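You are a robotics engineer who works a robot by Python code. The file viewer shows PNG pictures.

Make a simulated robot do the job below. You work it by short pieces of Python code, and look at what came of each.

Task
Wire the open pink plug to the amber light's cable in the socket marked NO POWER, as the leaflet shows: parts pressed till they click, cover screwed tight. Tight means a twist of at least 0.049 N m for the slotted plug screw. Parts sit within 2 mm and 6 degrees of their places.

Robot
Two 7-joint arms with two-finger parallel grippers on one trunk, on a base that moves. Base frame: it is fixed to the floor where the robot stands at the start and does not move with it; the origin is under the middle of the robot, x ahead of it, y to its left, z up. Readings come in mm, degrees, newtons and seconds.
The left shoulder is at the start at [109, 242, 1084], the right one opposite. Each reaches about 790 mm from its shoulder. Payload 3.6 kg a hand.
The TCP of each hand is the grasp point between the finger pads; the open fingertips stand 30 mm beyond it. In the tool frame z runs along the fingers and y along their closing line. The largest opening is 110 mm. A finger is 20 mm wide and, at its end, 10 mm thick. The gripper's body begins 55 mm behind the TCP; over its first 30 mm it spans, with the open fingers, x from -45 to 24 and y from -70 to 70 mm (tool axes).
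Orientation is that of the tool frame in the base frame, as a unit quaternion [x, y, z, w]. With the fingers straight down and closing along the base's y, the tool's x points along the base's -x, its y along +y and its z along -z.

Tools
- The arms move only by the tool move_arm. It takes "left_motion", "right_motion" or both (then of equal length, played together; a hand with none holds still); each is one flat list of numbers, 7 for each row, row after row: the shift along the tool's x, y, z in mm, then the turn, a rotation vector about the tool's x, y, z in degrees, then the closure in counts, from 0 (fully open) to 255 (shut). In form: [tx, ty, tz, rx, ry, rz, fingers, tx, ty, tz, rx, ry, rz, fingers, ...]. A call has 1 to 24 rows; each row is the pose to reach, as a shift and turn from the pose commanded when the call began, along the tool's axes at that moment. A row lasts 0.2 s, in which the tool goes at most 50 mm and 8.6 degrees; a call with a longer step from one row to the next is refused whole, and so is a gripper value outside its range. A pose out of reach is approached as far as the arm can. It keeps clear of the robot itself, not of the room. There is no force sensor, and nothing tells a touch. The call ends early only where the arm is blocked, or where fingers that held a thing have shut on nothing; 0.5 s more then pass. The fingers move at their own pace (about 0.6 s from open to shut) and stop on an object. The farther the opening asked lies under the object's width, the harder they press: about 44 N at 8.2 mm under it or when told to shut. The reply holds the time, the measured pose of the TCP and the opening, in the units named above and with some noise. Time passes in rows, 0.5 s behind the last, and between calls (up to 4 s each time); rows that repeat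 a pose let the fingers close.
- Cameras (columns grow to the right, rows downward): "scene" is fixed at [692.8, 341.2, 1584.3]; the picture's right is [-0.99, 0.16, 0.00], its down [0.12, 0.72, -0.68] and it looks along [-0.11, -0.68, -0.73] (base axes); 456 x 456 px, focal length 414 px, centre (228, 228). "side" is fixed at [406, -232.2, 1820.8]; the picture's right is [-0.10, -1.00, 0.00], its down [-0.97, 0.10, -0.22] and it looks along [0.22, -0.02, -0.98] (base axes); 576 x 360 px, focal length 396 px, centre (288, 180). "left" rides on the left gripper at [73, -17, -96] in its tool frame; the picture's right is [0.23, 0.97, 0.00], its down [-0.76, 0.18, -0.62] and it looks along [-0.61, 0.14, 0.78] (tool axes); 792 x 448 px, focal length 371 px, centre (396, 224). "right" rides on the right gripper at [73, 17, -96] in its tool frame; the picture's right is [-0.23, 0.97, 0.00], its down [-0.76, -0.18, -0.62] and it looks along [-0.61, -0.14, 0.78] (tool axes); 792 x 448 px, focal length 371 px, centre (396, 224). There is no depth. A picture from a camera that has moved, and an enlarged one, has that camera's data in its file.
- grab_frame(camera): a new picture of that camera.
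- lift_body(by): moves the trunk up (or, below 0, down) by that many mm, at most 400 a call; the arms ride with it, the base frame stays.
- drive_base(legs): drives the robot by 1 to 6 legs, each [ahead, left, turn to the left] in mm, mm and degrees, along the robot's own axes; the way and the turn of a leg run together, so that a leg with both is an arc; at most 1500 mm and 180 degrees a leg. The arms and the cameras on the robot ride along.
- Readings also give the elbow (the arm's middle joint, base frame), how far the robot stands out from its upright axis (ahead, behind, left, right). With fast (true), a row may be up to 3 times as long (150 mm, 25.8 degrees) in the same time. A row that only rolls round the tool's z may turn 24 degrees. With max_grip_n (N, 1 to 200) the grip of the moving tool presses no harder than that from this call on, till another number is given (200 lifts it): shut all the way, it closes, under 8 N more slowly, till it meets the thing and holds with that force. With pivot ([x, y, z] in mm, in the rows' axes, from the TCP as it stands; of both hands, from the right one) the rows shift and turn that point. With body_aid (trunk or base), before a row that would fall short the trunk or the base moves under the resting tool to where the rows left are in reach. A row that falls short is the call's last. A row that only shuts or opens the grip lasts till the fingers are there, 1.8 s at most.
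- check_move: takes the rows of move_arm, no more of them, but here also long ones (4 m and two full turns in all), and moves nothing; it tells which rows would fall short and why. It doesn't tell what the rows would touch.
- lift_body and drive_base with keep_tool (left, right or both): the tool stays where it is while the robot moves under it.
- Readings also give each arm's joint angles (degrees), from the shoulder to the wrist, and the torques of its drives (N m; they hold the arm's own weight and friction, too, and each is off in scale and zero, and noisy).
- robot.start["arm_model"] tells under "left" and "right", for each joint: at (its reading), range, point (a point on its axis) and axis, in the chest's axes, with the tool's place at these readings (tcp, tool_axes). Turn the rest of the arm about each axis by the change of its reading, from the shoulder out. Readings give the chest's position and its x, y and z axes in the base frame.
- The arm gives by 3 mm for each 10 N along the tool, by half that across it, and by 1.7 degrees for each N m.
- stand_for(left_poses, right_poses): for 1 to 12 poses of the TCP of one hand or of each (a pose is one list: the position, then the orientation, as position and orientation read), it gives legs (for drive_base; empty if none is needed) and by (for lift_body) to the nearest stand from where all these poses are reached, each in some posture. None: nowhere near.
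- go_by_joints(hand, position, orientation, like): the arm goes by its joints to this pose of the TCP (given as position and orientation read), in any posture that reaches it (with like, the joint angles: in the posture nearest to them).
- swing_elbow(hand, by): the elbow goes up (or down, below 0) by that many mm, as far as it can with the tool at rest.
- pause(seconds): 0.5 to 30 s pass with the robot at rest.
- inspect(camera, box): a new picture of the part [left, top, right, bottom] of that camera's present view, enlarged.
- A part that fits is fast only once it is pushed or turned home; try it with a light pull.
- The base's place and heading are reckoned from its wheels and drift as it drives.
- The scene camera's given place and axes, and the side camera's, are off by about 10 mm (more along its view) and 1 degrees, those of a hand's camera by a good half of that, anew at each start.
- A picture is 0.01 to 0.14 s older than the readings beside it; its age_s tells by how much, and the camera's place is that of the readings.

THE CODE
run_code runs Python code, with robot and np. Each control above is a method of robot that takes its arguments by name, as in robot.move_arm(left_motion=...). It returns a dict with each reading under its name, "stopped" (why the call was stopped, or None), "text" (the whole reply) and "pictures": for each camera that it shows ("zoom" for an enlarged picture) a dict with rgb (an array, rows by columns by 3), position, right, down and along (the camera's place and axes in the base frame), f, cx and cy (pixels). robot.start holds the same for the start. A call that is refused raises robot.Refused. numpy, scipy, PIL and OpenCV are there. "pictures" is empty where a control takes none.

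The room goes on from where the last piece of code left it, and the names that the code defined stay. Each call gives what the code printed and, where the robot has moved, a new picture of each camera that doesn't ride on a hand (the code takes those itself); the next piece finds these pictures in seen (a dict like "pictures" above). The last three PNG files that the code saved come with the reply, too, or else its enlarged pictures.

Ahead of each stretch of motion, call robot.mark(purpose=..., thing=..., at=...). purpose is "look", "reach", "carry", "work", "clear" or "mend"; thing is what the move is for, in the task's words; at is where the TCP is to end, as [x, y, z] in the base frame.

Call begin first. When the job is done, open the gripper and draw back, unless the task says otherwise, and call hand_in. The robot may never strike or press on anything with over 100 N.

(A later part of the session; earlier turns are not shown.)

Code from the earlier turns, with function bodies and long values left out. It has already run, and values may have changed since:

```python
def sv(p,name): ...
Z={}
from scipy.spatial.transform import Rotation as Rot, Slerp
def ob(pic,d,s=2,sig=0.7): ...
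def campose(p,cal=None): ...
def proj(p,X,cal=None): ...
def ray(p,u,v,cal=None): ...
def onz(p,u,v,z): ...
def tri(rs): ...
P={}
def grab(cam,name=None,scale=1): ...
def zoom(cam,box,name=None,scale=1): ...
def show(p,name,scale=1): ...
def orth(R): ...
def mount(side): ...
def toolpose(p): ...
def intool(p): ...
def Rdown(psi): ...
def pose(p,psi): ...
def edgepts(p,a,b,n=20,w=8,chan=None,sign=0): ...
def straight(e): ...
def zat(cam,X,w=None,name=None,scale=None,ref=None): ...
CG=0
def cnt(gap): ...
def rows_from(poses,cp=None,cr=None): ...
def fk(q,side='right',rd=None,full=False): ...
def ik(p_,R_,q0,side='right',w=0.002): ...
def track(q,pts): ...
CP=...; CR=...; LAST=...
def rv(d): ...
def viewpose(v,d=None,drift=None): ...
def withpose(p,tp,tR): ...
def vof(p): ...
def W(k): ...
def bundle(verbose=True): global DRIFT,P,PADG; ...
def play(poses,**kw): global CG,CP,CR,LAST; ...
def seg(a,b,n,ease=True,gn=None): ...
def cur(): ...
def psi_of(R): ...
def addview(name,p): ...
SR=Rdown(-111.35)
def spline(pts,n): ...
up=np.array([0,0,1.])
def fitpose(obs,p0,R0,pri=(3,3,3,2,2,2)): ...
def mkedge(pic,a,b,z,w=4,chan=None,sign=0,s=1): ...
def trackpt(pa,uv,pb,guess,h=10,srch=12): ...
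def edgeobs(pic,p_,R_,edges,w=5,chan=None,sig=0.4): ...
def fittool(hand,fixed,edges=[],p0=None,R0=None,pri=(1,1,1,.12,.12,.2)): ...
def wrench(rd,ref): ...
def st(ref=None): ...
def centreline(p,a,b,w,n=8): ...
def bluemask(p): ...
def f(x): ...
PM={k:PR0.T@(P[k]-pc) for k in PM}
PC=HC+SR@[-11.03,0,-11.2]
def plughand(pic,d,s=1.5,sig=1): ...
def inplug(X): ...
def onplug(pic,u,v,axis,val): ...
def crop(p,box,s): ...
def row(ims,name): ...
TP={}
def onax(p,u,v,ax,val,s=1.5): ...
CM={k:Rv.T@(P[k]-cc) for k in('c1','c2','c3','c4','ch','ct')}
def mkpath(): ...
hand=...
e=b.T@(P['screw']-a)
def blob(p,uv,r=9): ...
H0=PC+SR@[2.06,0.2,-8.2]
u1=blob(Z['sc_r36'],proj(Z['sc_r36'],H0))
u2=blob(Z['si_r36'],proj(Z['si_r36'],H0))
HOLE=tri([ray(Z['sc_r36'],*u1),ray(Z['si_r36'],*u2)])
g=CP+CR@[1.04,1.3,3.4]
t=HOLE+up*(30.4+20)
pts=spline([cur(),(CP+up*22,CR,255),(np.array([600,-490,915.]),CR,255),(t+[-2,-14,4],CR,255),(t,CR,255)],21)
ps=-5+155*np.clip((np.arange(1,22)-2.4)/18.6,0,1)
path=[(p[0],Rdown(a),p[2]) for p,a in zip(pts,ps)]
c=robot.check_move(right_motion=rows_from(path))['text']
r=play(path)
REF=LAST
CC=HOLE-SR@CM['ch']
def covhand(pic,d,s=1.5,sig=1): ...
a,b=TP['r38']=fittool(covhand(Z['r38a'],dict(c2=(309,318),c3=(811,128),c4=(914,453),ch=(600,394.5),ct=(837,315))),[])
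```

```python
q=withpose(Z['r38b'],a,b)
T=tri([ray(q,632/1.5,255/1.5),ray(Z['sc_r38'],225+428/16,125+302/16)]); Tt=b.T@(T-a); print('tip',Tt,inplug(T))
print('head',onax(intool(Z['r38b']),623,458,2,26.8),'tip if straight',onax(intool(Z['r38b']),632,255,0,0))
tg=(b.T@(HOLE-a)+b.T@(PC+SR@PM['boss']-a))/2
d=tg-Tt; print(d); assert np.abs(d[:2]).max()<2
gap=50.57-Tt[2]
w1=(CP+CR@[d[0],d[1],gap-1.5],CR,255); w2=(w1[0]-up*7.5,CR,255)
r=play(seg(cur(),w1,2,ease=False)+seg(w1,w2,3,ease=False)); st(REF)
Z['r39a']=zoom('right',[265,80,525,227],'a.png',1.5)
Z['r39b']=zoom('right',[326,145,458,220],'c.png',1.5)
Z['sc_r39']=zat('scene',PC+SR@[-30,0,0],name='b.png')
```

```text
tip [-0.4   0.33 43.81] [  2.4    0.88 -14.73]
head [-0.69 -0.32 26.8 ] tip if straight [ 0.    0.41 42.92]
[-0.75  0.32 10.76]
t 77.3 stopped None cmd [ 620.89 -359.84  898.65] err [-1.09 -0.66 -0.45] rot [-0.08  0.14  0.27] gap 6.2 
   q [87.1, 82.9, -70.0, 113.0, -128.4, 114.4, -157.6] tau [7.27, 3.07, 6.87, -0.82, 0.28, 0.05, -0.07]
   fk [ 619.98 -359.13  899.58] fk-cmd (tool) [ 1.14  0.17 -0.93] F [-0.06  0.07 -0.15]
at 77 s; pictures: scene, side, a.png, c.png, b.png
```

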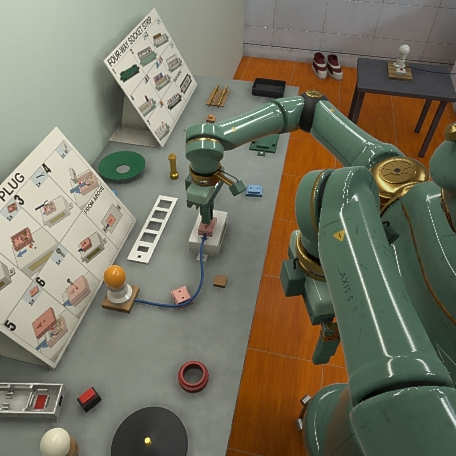

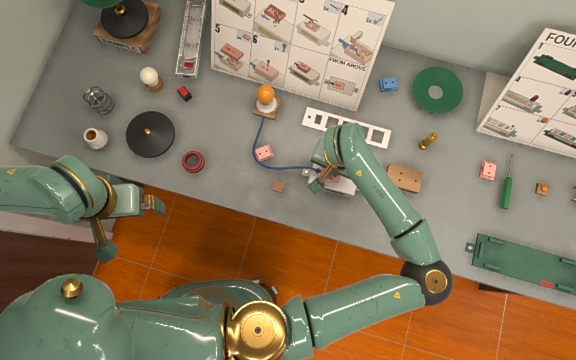

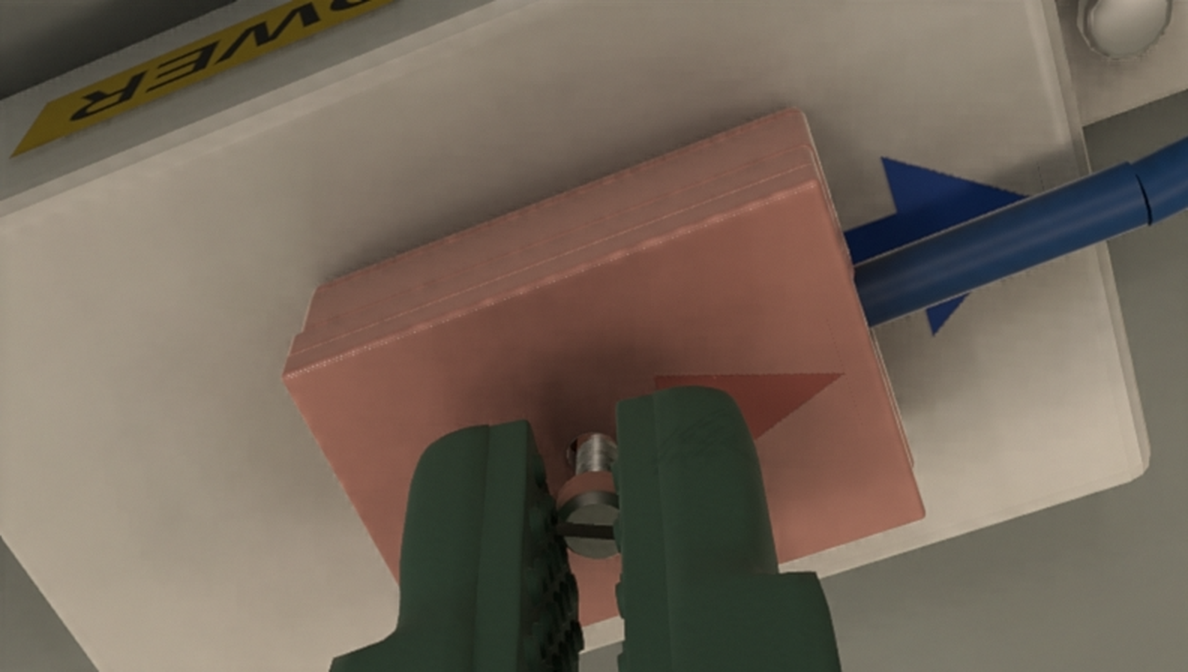

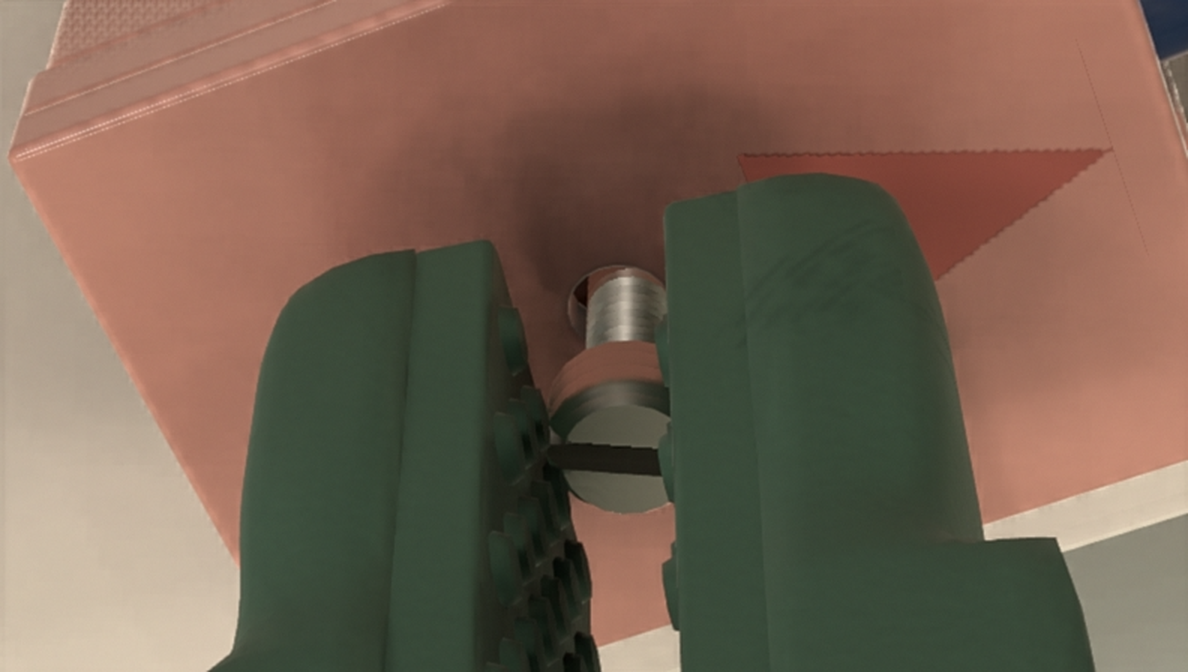

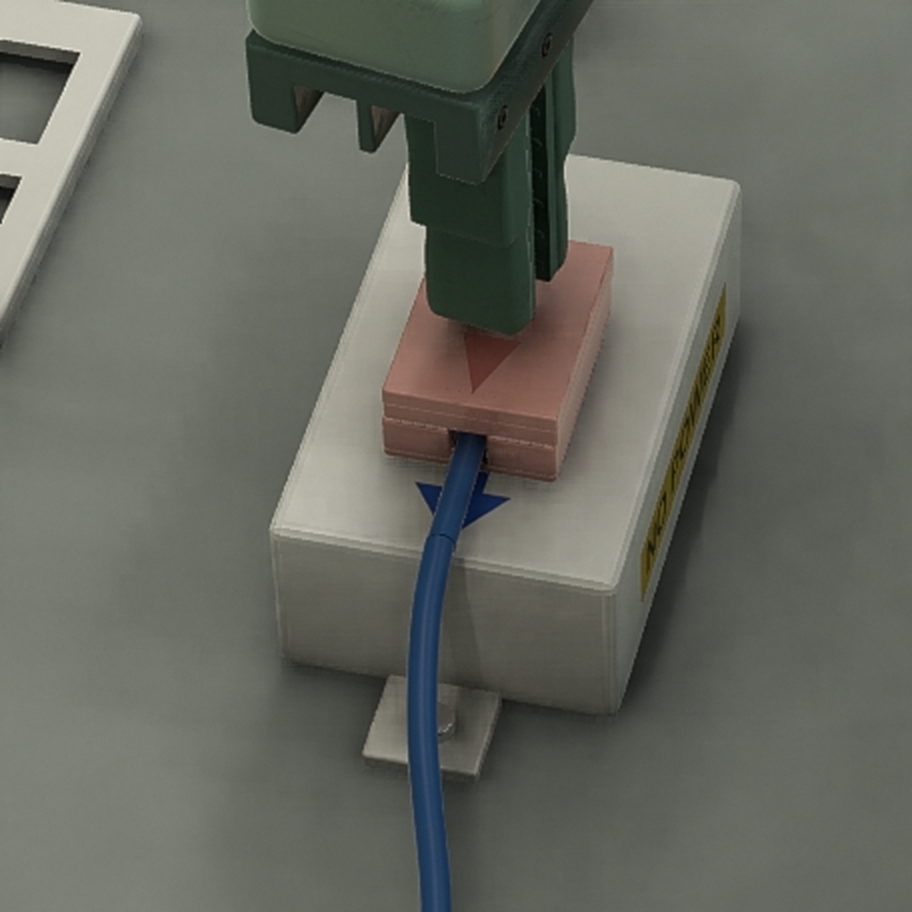

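```python
a,b=TP['r39']=fittool(covhand(Z['r39a'],dict(c2=(280,378),c3=(818,178),c4=(927,517),ct=(846,373))),[])
print(inplug(a),'hole in tool',b.T@(HOLE-a),'boss in tool',b.T@(PC+SR@PM['boss']-a))
robot.mark(purpose='work',thing='slotted plug screw',at=(HOLE+up*30.4).tolist())
r=play(seg(cur(),(CP+CR@[-0.1,0,3.6],CR,255),3,ease=False)); st(REF)
Z['r40a']=zoom('right',[265,80,525,227],'a.png',1.5)
Z['r40b']=zoom('right',[326,145,458,220],'c.png',1.5)
Z['sc_r40']=zat('scene',PC+SR@[-30,0,0])
for uv in [(251,60),(255,160)]: print(trackpt(Z['sc_r39'],uv,Z['sc_r40'],np.array(uv)+[0,4],8,8)[0]-uv)
print(proj(Z['sc_r40'],a-up*3.6)-proj(Z['sc_r40'],a))
```

```text
tool d (vs fk) [-0.56 -0.39  0.86 -0.04 -0.01  0.2 ] res [ 0.2 -2.3 -0.1  1.   0.8  0.1 -0.9  0. ]
[  2.24   0.23 -45.68] hole in tool [ 0.08 -0.15 37.71] boss in tool [-0.49  0.18 45.71]
t 78.1 stopped None cmd [ 620.97 -359.89  895.05] err [ 0.63 -1.51  0.75] rot [-0.08  0.14  0.27] gap 6.2 
   q [86.6, 82.9, -70.1, 112.9, -128.3, 113.5, -157.2] tau [7.4, 2.44, 6.88, -1.21, 0.14, 0.09, -0.08]
   fk [ 620.67 -359.64  896.17] fk-cmd (tool) [ 0.38  0.07 -1.12] F [-0.31 -0.55 -0.22]
[1.13 6.75]
[1.75 5.49]
[0.24 6.53]
at 78 s; pictures: scene, side, a.png, c.png
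```

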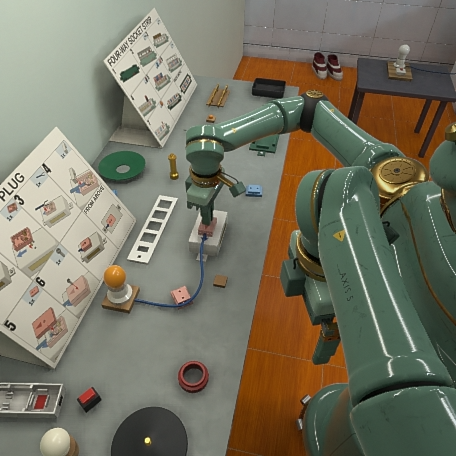

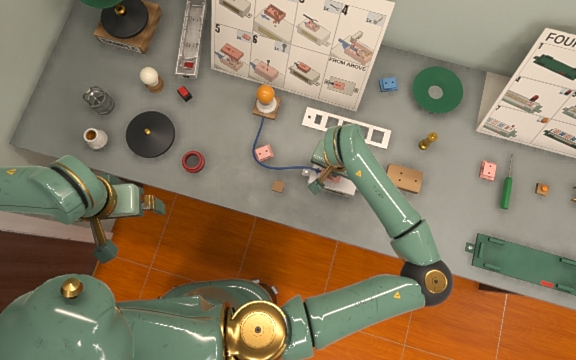

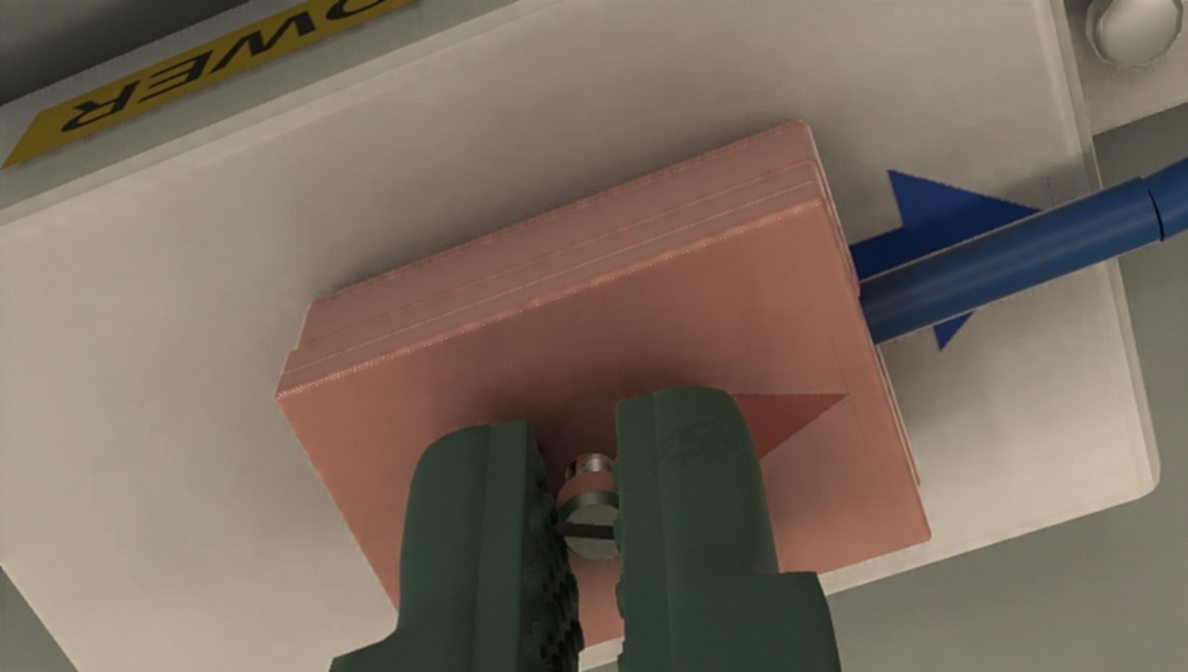

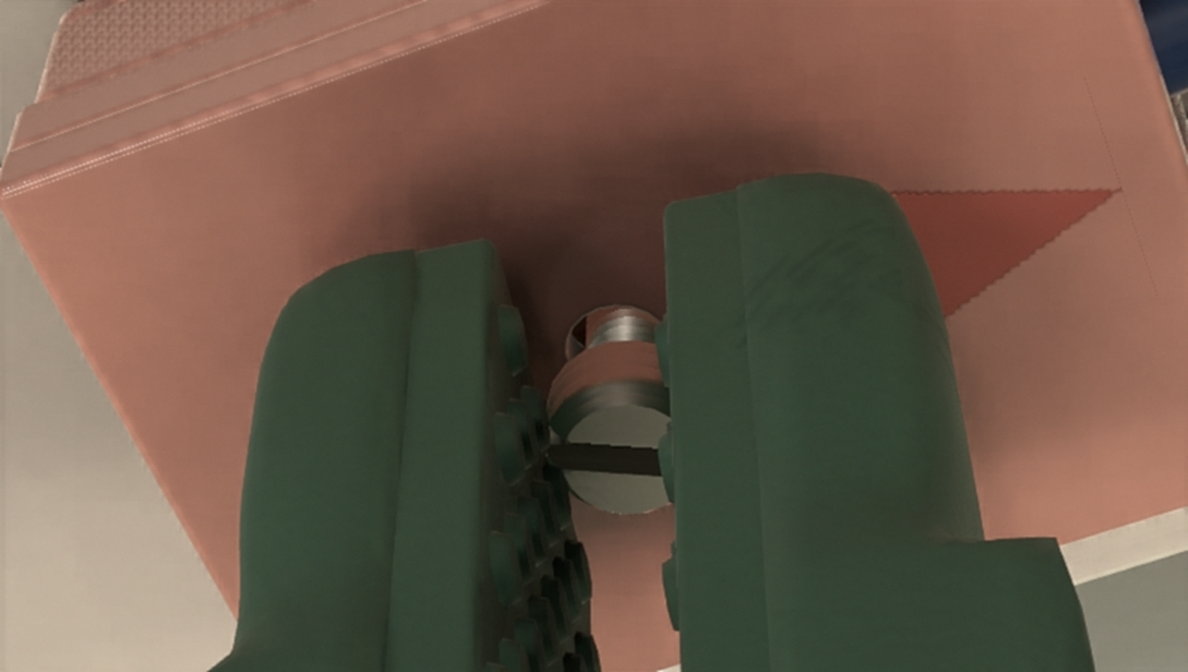

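```python
r=play(seg(cur(),(CP+CR@[0,0,2.3],CR,255),2,ease=False)); st(REF)
Z['r41a']=zoom('right',[265,80,525,227],'a.png',1.5)
Z['r41b']=zoom('right',[326,145,458,220],'c.png',1.5)
Z['sc_r41']=zat('scene',PC+SR@[-30,0,0])
for uv in [(252,66.7),(256,165)]: print(trackpt(Z['sc_r40'],uv,Z['sc_r41'],np.array(uv)+[0,2],8,8)[0]-uv)
print(proj(Z['sc_r40'],a-up*2.3)-proj(Z['sc_r40'],a)); print(LAST['text'])
```

```text
t 78.8 stopped None cmd [ 620.97 -359.89  892.75] err [0.43 0.49 1.45] rot [-0.08  0.14  0.27] gap 6.2 
   q [86.5, 82.8, -70.2, 112.8, -128.3, 113.3, -157.1] tau [6.42, 1.98, 6.0, -1.61, -0.12, -0.2, -0.08]
   fk [ 619.93 -358.62  895.67] fk-cmd (tool) [ 1.54  0.58 -2.91] F [-1.86 -0.21  3.71]
[-0.81  3.85]
[0.15 2.87]
[0.16 4.18]
clock: 78.8
left_position: [528.5, 57.0, 1103.8]
left_orientation: [-0.001, 1.0, 0.0, 0.0]
left_finger_gap: 109.9
left_joint angles: [141.4, 11.5, -85.3, 105.9, 164.0, -110.8, 132.2]
left_joint torques: [10.24, 3.1, 6.75, -6.24, -0.02, 0.08, 0.01]
left_elbow: [535.5, 347.5, 1271.3]
right_position: [621.4, -359.4, 894.2]
right_orientation: [0.261, 0.965, 0.001, -0.001]
right_finger_gap: 6.2
right_joint angles: [86.5, 82.8, -70.2, 112.8, -128.3, 113.3, -157.1]
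right_joint torques: [6.42, 1.98, 6.0, -1.61, -0.12, -0.2, -0.08]
right_elbow: [361.4, -479.5, 1072.4]
right joints allow a turn about the tool's z of: [330.0, -10.0]
trunk travel left (down, up): [-202.0, 562.0]
robot x, y, heading: [182.3, 69.9, 0.3]
stands out: [489.0, 327.0, 329.0, 613.0]
chest position: [269.6, 70.7, 1088.5]
chest axes: [[0.9682, 0.0026, -0.2501], [-0.0027, 1.0, 0.0], [0.2501, 0.0007, 0.9682]]
at 79 s; pictures: scene, side, a.png, c.png
```

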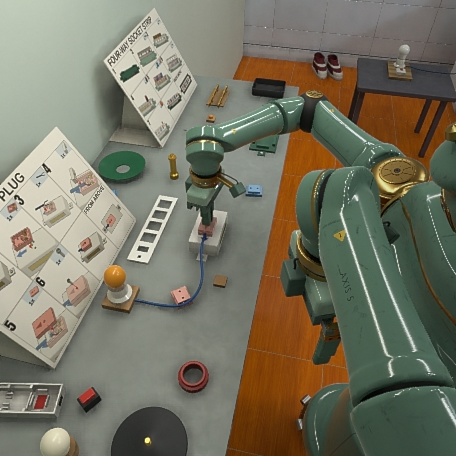

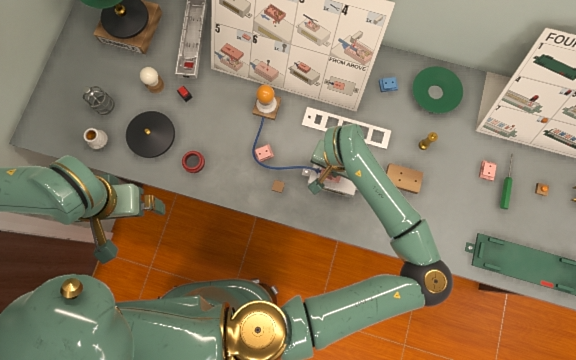

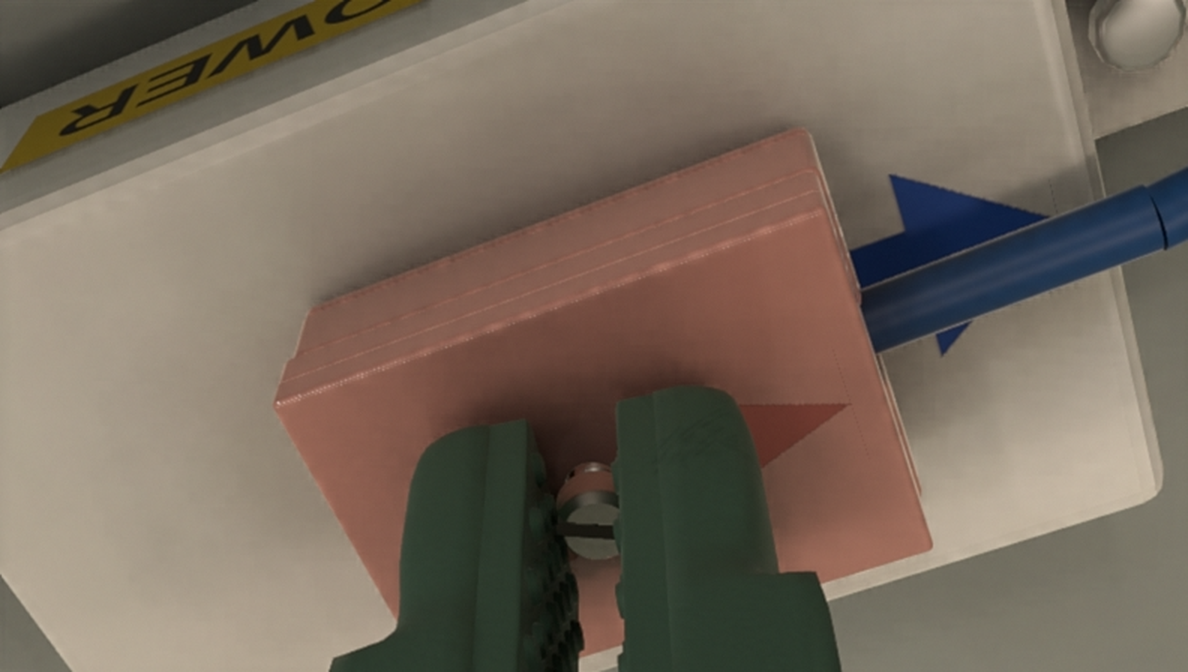

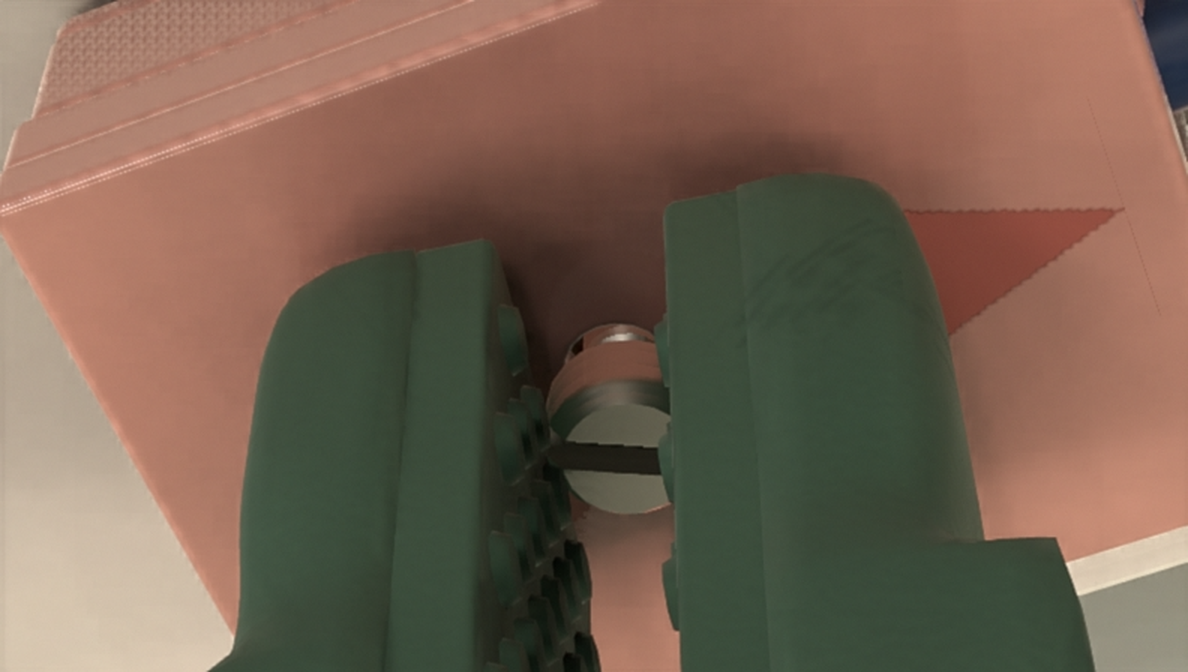

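```python
def turn(deg,dz=0,piv=(-0.4,0,0),g=None,step=22,**kw):
    n=int(np.ceil(abs(deg)/step)); c=CP+CR@np.array(piv,float); out=[]
    for i in range(1,n+1):
        R=CR@rv([0,0,deg*i/n]); out.append((c-R@np.array(piv,float)-up*dz*i/n,R,CG if g is None else g))
    rows=rows_from(out)
    for i in range(n): rows[7*i+3:7*i+6]=[0.,0.,float(deg*(i+1)/n)]
    return playrows(rows,out[-1],**kw)
def playrows(rows,end,**kw):
    global CP,CR,CG,LAST
    r=robot.move_arm(right_motion=rows,**kw); LAST=r; CP,CR,CG=np.array(end[0],float),end[1],end[2]
    Rm=Rot.from_quat(r['right_orientation']).as_matrix()
    print('t',r['clock'],'stopped',r['stopped'],'cmd',CP,round(psi_of(CR),1),'err',np.array(r['right_position'])-CP,'rot',np.degrees(Rot.from_matrix(CR.T@Rm).as_rotvec()),'gap',r['right_finger_gap'],'\n   q',r['right_joint angles'],'tau',r['right_joint torques'])
    if r['stopped']: print(r['text'])
    return r
r=turn(160,0.35); st(REF)
Z['r42a']=zoom('right',[265,100,525,247],'a.png',1.5)
Z['r42b']=zoom('right',[326,145,458,220],'c.png',1.5)
Z['sc_r42']=zat('scene',PC+SR@[-30,0,0],name='b.png')
```

```text
t 80.8 stopped None cmd [ 621.71 -360.16  892.4 ] -10.0 err [-1.01  1.16  1.4 ] rot [-0.01 -0.11  0.33] gap 6.2 
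   q [74.3, 81.8, -56.9, 112.8, -131.3, 116.2, 1.3] tau [6.55, 4.71, 6.1, -1.43, -0.27, -0.08, -0.09]
   fk [ 620.44 -358.06  894.73] fk-cmd (tool) [-1.62 -1.85 -2.33] F [0.67 2.86 2.  ]
at 81 s; pictures: scene, side, a.png, c.png, b.png
```

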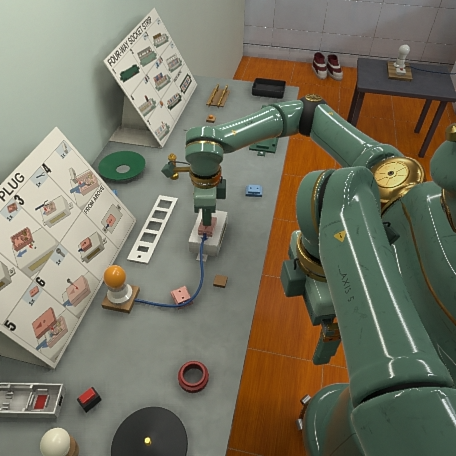

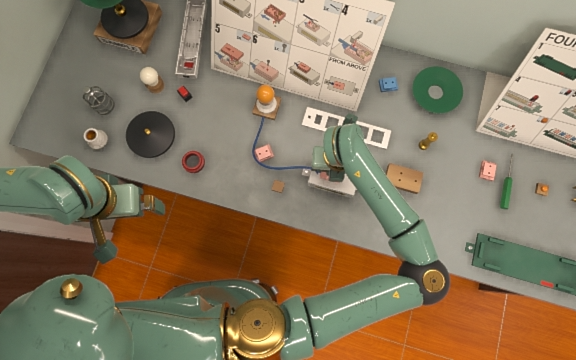

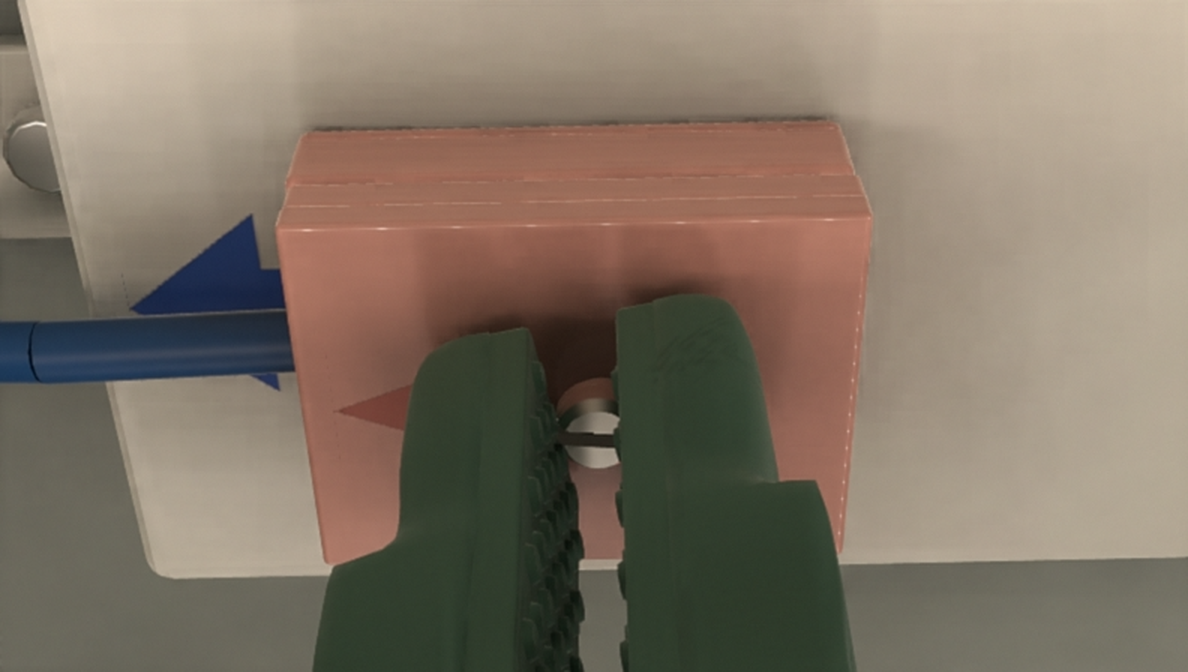

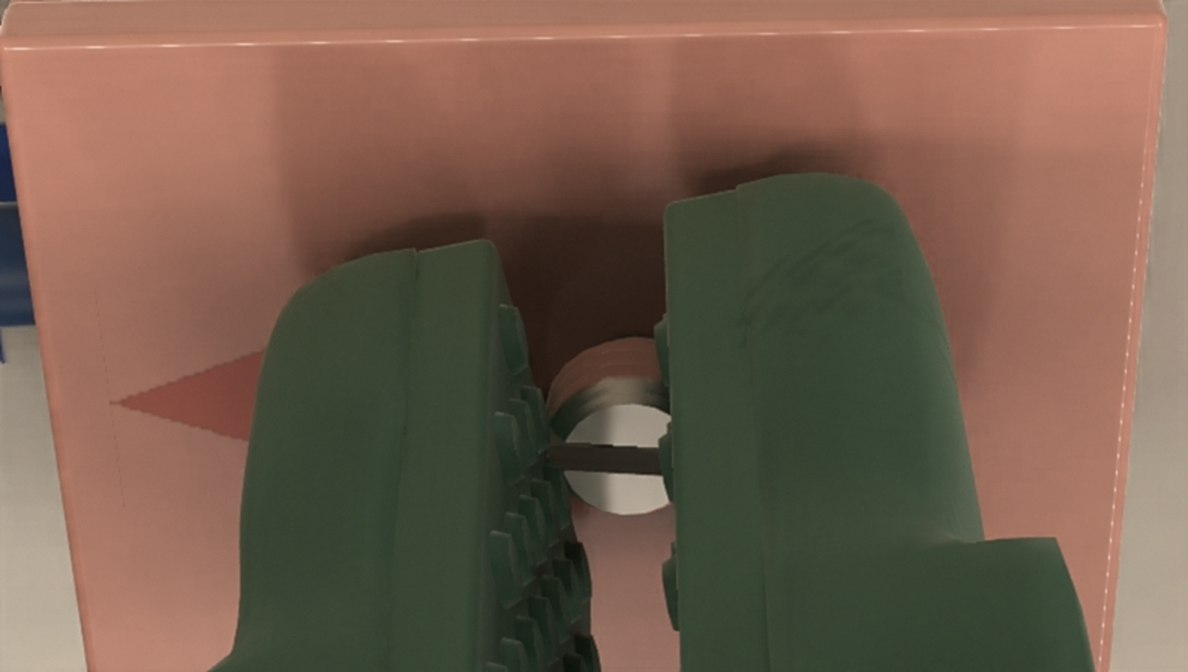

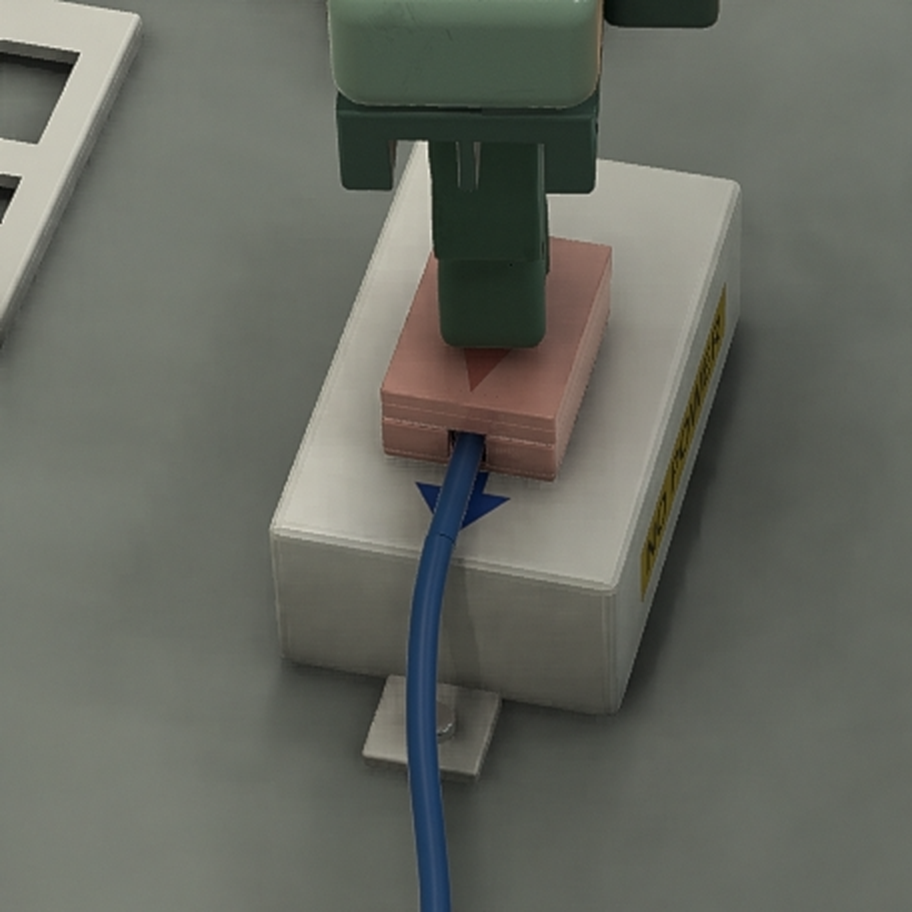

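```python
def covtrack(k):
    print(k,[ (trackpt(Z['sc_r38'],uv,Z[k],uv,6,4)[0]-uv).round(2) for uv in [(305,125),(193,198),(277,211),(276,238),(222,268),(306,292)]])
for k in('sc_r39','sc_r41','sc_r42'): covtrack(k)
a,b=TP['r41']=fittool(covhand(Z['r41a'],dict(c2=(272,406),c3=(824,205),c4=(933,548),ct=(852,404))),[],pri=(2,2,2,.1,.1,.3))
print(inplug(a),'hole in tool',b.T@(HOLE-a))
a,b=TP['r42']=fittool(covhand(Z['r42a'],dict(c4=(275,225),c1=(873,214),ct=(336,411),c2=(841,553),c3=(324,565))),[],pri=(2,2,2,.1,.1,.3))
print(inplug(a),'hole in tool',b.T@(HOLE-a),'cmd',inplug(CP))
row([crop(Z[k],(180,110,320,250),4) for k in('sc_r38','sc_r42')],'a.png')
```

```text
sc_r39 [array([-0.15, -0.04]), array([0.02, 0.02]), array([-0.06,  0.06]), array([0.02, 0.03]), array([ 0., -0.]), array([-0.01,  0.05])]
sc_r41 [array([-0.76, -0.8 ]), array([-0.46, -1.16]), array([-0.78, -1.74]), array([-0.21, -0.84]), array([-0.28, -1.58]), array([-0.01,  0.06])]
sc_r42 [array([-1.02, -0.43]), array([-0.75, -0.18]), array([-1.07, -0.51]), array([-0.34, -0.28]), array([-0.53,  0.21]), array([ 0.02, -0.01])]
tool d (vs fk) [ 116.23  -54.64 -193.43    0.     -0.01   -0.02] res [ 517.1   40.7    1.7  177.7  -64.  -147.8   -4.2   -2.1]
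[ -75.76 -102.81 -235.  ] hole in tool [-116.24   56.31  227.17]
tool d (vs fk) [ 0.67  1.39  0.94 -0.02  0.    0.02] res [-0.4  0.7  0.3 -0.1 -0.4 -2.6 -0.4  0.6  1.7 -0.1]
[  1.84  -0.23 -40.74] hole in tool [-0.7   0.31 32.77] cmd [  2.1   -1.26 -39.36]
at 81 s; pictures: a.png
```

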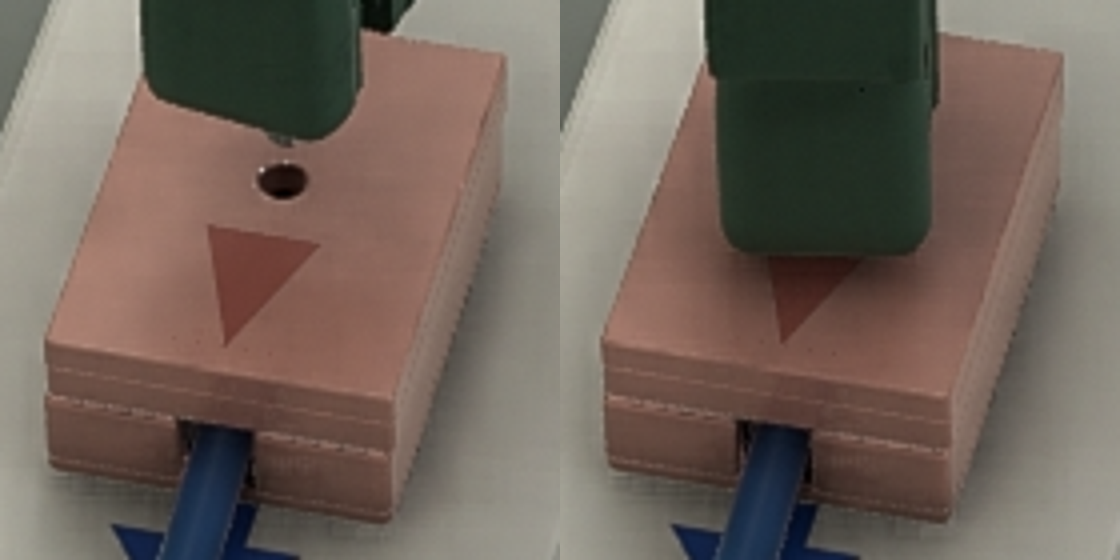

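```python
for k,d in [('r40',dict(c2=(274,397),c3=(822,196),c4=(931,539),ct=(850,394))),('r41',dict(c2=(272,406),c3=(824,205),c4=(933,548),ct=(852,404)))]:
    a,b=fittool(covhand(Z[k+'a'],d),[],p0=TP['r39'][0]-up*4,R0=TP['r39'][1],pri=(3,3,3,.1,.1,.3)); print(k,'hole in tool',b.T@(HOLE-a))
def turn(deg,dz=0,piv=(-0.4,0,0),g=None,step=22,sh=(0,0,0),**kw):
    n=int(np.ceil(abs(deg)/step)); c=CP+CR@np.array(piv,float); out=[]
    for i in range(1,n+1):
        R=CR@rv([0,0,deg*i/n]); out.append((c-R@np.array(piv,float)-up*dz*i/n+SR@np.array(sh,float)*min(1,i/min(n,2)),R,CG if g is None else g))
    rows=rows_from(out)
    for i in range(n): rows[7*i+3:7*i+6]=[0.,0.,float(deg*(i+1)/n)]
    return playrows(rows,out[-1],**kw)
r=turn(162,0.2,sh=(-0.2,0.8,0)); st(REF)
Z['r43a']=zoom('right',[265,100,525,247],'a.png',1.5)
Z['r43b']=zoom('right',[326,145,458,220],'c.png',1.5)
Z['sc_r43']=zat('scene',PC+SR@[-30,0,0],name='b.png'); covtrack('sc_r43')
```

```text
tool d (vs fk) [ 0.02  0.06 -0.33 -0.02  0.    0.08] res [-0.2 -0.7 -0.2  1.1  2.1  0.  -0.6 -0.2]
r40 hole in tool [ 0.07 -0.21 34.03]
tool d (vs fk) [ 0.2   0.09  0.96 -0.02 -0.    0.05] res [ 0.  -0.6 -0.3  0.9  2.2  0.4 -0.7 -0.7]
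r41 hole in tool [-0.1  -0.24 32.74]
t 83.1 stopped None cmd [ 620.25 -359.67  892.2 ] -172.0 err [ 0.45 -1.63  2.5 ] rot [ 0.03 -0.46  0.55] gap 6.2 
   q [66.1, 81.5, -47.9, 113.4, -132.9, 117.5, 162.8] tau [5.62, 6.65, 5.27, -0.55, 0.3, 0.34, -0.11]
   fk [ 619.27 -358.16  894.76] fk-cmd (tool) [ 0.76  1.63 -2.55] F [ 2.66 -1.48  2.18]
sc_r43 [array([-0.59, -0.06]), array([-0.28,  0.3 ]), array([-0.23,  0.02]), array([0.  , 0.05]), array([0.06, 0.11]), array([ 0.05, -0.02])]
at 83 s; pictures: scene, side, a.png, c.png, b.png
```

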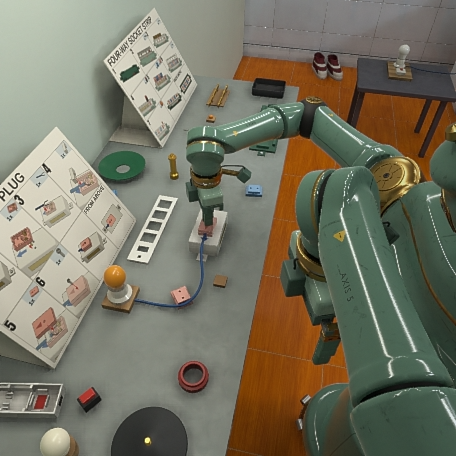

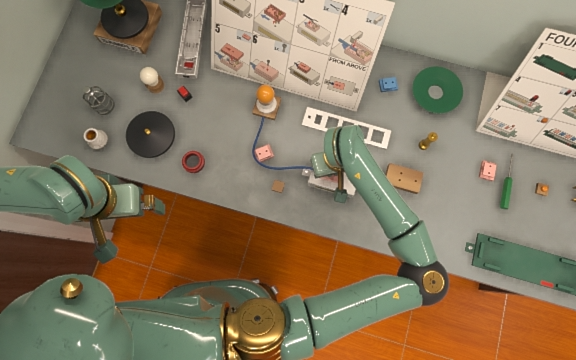

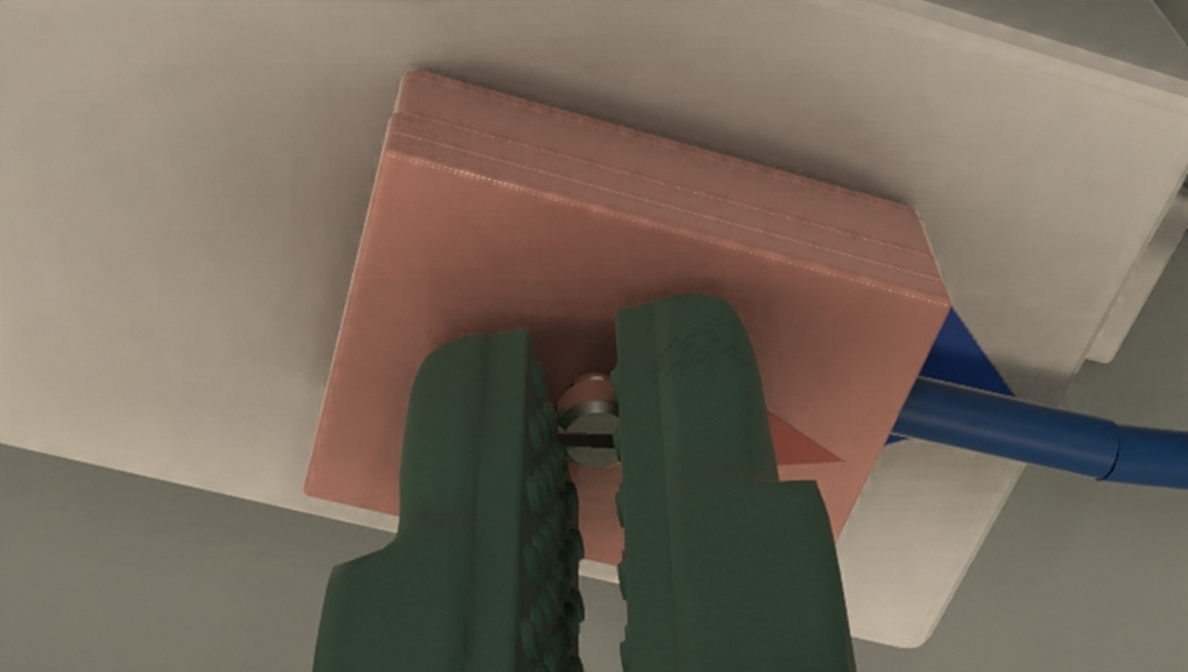

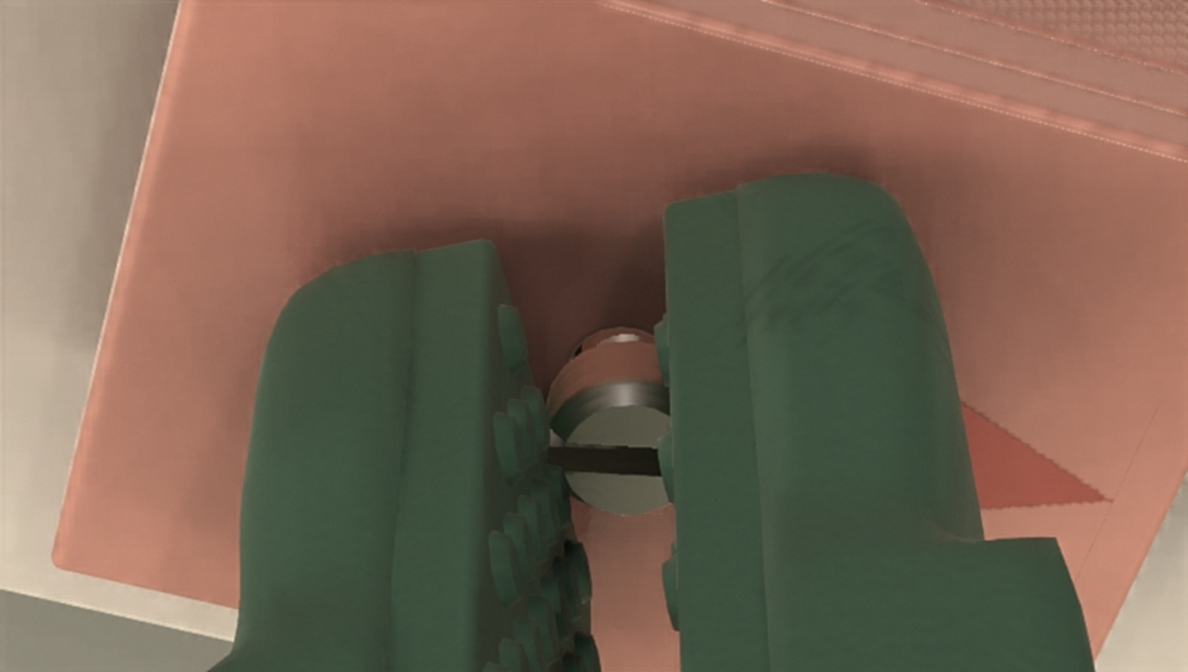

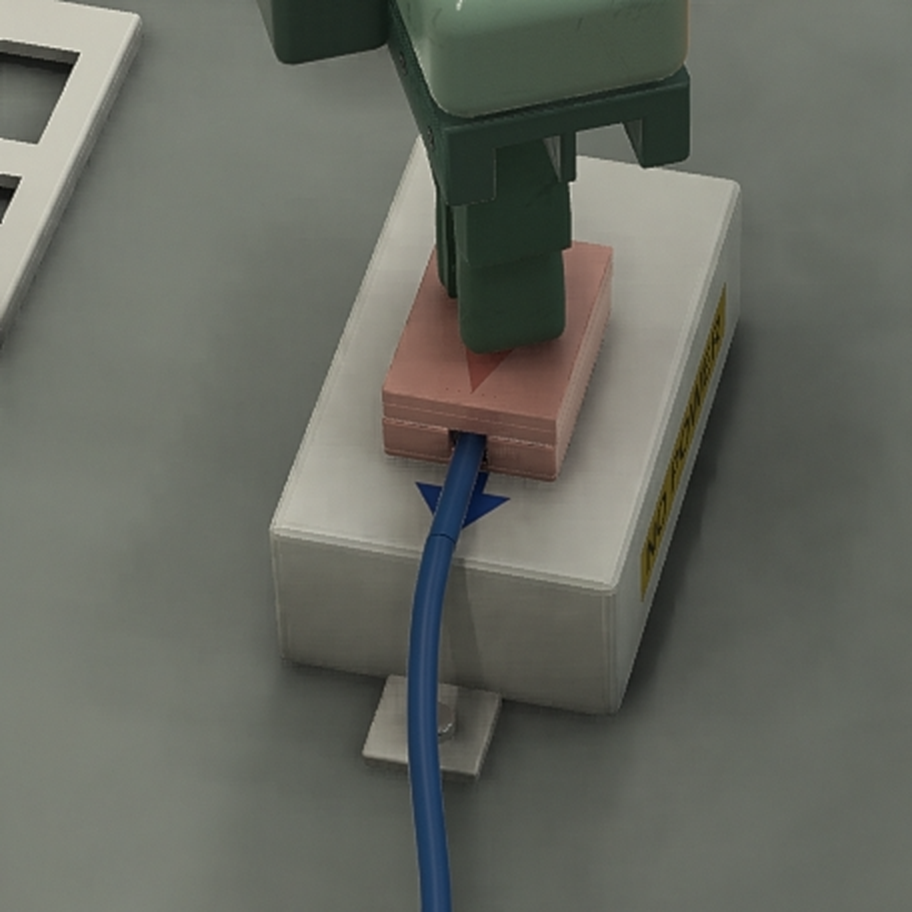

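```python
a,b=TP['r43']=fittool(covhand(Z['r43a'],dict(c2=(385,149),c3=(951,303),c1=(304,493),ct=(846,461))),[],pri=(3,3,3,.1,.1,.3))
print(inplug(a),'hole in tool',b.T@(HOLE-a),'cmd',inplug(CP))
row([crop(Z[k],(355,195,455,355),4) for k in('r41b','r42b','r43b')],'a.png')
```

```text
tool d (vs fk) [-0.38 -1.39  1.2   0.02 -0.01  0.26] res [ 1.5 -0.3  0.3 -0.2 -0.4  1.1 -2.6 -0.2]
[  2.16   0.73 -40.52] hole in tool [-0.11 -0.26 32.55] cmd [  2.18   0.28 -39.16]
at 83 s; pictures: a.png
```

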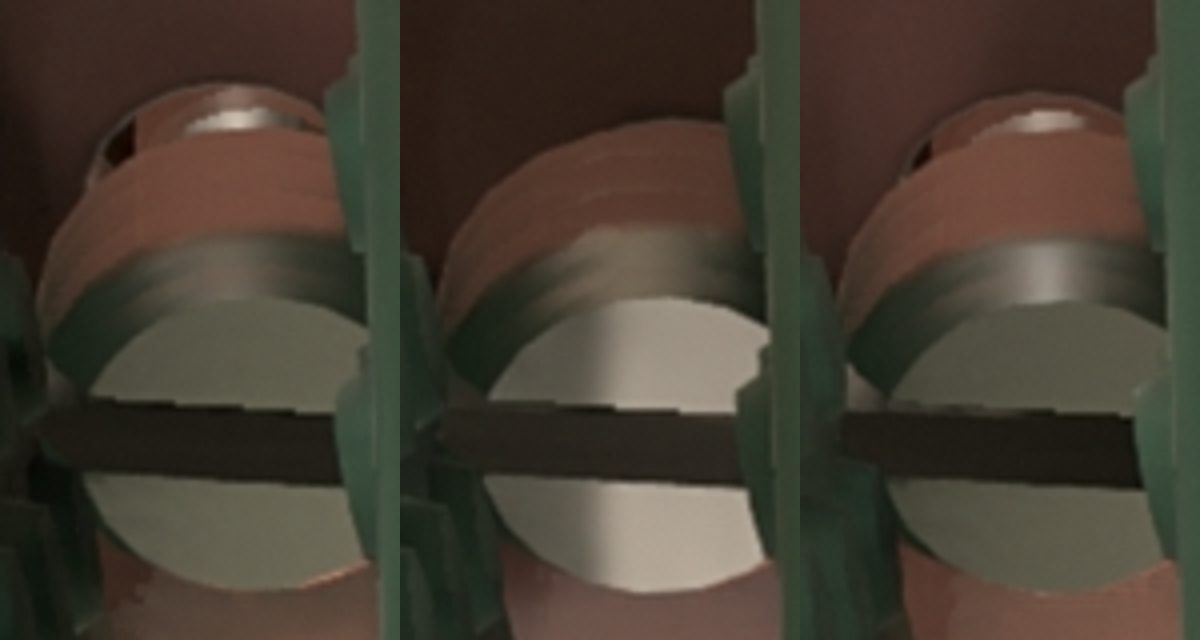

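```python
r=play([(CP+up*2.3,CR,255)]); st(REF)
Z['r44a']=zoom('right',[265,100,525,247])
Z['r44b']=zoom('right',[326,145,458,220],'c.png',1.5)
Z['sc_r44']=zat('scene',PC+SR@[-30,0,0]); covtrack('sc_r44')
for uv in [(216,68),(278,168),(330,78)]: print(trackpt(Z['sc_r43'],uv,Z['sc_r44'],uv,8,8)[0]-uv)
for uv in [(1080,490),(62,562),(620,460)]:
    uv=np.array(uv)/1.5; print(trackpt(Z['r43b'],uv,Z['r44b'],uv,24,20)[0]-uv)
```

```text
t 83.5 stopped None cmd [ 620.25 -359.67  894.5 ] err [ 0.25 -1.73  0.3 ] rot [ 0.02 -0.23  0.32] gap 6.2 
   q [66.1, 81.6, -47.9, 113.5, -132.7, 117.4, 162.8] tau [7.6, 7.71, 7.24, -0.07, 0.7, 0.88, -0.12]
   fk [ 619.15 -358.87  894.74] fk-cmd (tool) [ 0.98  0.95 -0.24] F [ 5.32 -0.59 -5.96]
sc_r44 [array([-0.41, -0.09]), array([-0.25,  0.32]), array([-0.19, -0.1 ]), array([0.05, 0.07]), array([0.1 , 0.12]), array([ 0.05, -0.03])]
[-0.12  0.39]
[0.11 0.2 ]
[-0.2  -0.04]
[-0.41  0.48]
[-0.12 -0.04]
[ 0.05 -0.01]
at 84 s; pictures: scene, side, c.png
```

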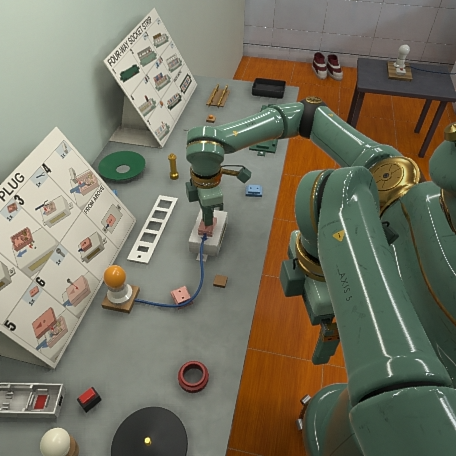

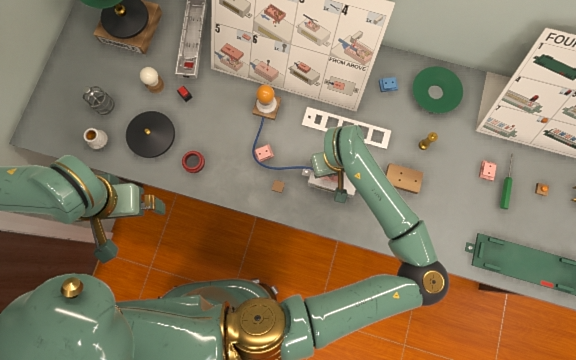

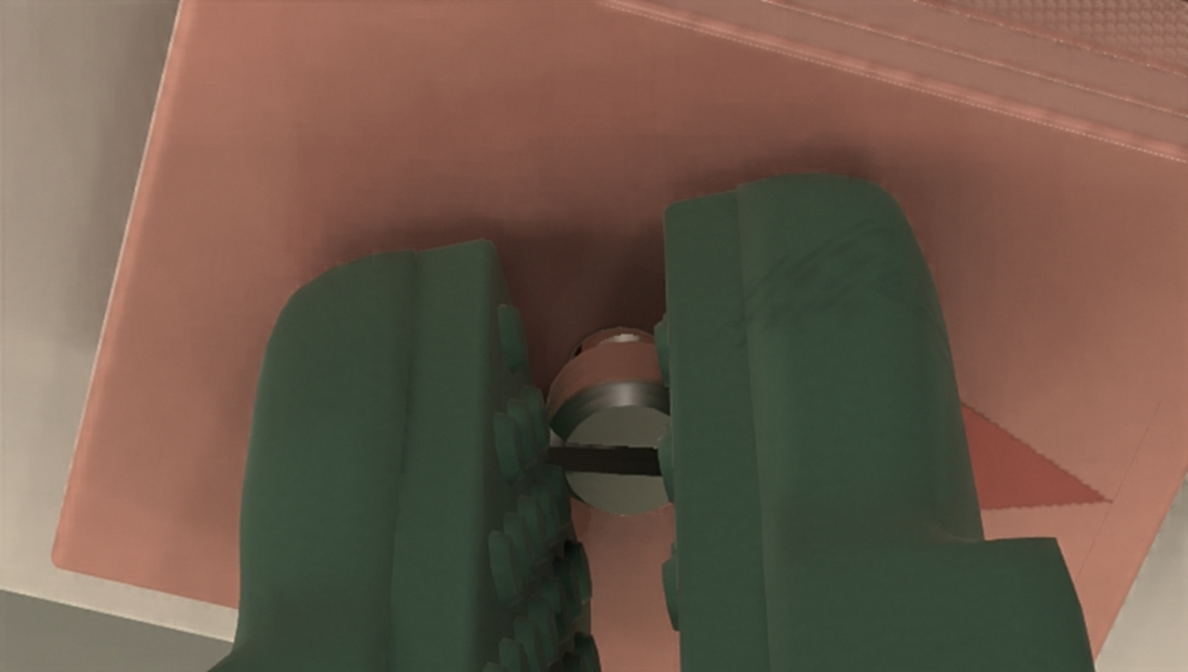

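```python
robot.mark(purpose='work',thing='slotted plug screw',at=(HOLE+up*30.4).tolist())
r=play([(CP,CR,cnt(15))]); assert r['right_finger_gap']>10; FREE1=LAST
Z['r45a']=zoom('right',[265,100,525,247]); Z['r45b']=zoom('right',[326,145,458,220],'b.png',1.5); TPC={'r45':(CP.copy(),CR.copy())}
r=turn(-322,1.0,step=23.5); st(); FREE2=LAST
Z['r46a']=zoom('right',[265,80,525,227],'a.png',1.5)
Z['r46b']=zoom('right',[326,145,458,220],'c.png',1.5)
Z['sc_r46']=zat('scene',PC+SR@[-30,0,0]); covtrack('sc_r46')
```

```text
t 84.1 stopped None cmd [ 620.25 -359.67  894.5 ] err [ 0.75 -1.23  1.6 ] rot [-0.24  0.1  -0.15] gap 14.9 
   q [66.5, 81.3, -48.0, 113.1, -133.0, 118.4, 161.6] tau [8.13, 5.84, 6.59, -1.1, 0.15, 0.23, -0.18]
t 87.4 stopped None cmd [ 620.3  -359.41  893.5 ] 150.0 err [-0.3  -0.79 -0.1 ] rot [-0.28 -0.16  0.02] gap 14.9 
   q [84.7, 83.1, -68.5, 113.2, -128.4, 112.9, -157.3] tau [7.67, 2.6, 6.66, -1.19, 0.17, 0.21, -0.11]
   fk [ 619.99 -360.65  894.05] fk-cmd (tool) [-0.35 -1.23 -0.54] F 
sc_r46 [array([-0.27, -0.19]), array([ 0.26, -0.36]), array([ 0.15, -0.01]), array([0.11, 0.07]), array([0.17, 0.12]), array([0.  , 0.05])]
at 87 s; pictures: scene, side, b.png, a.png, c.png
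```

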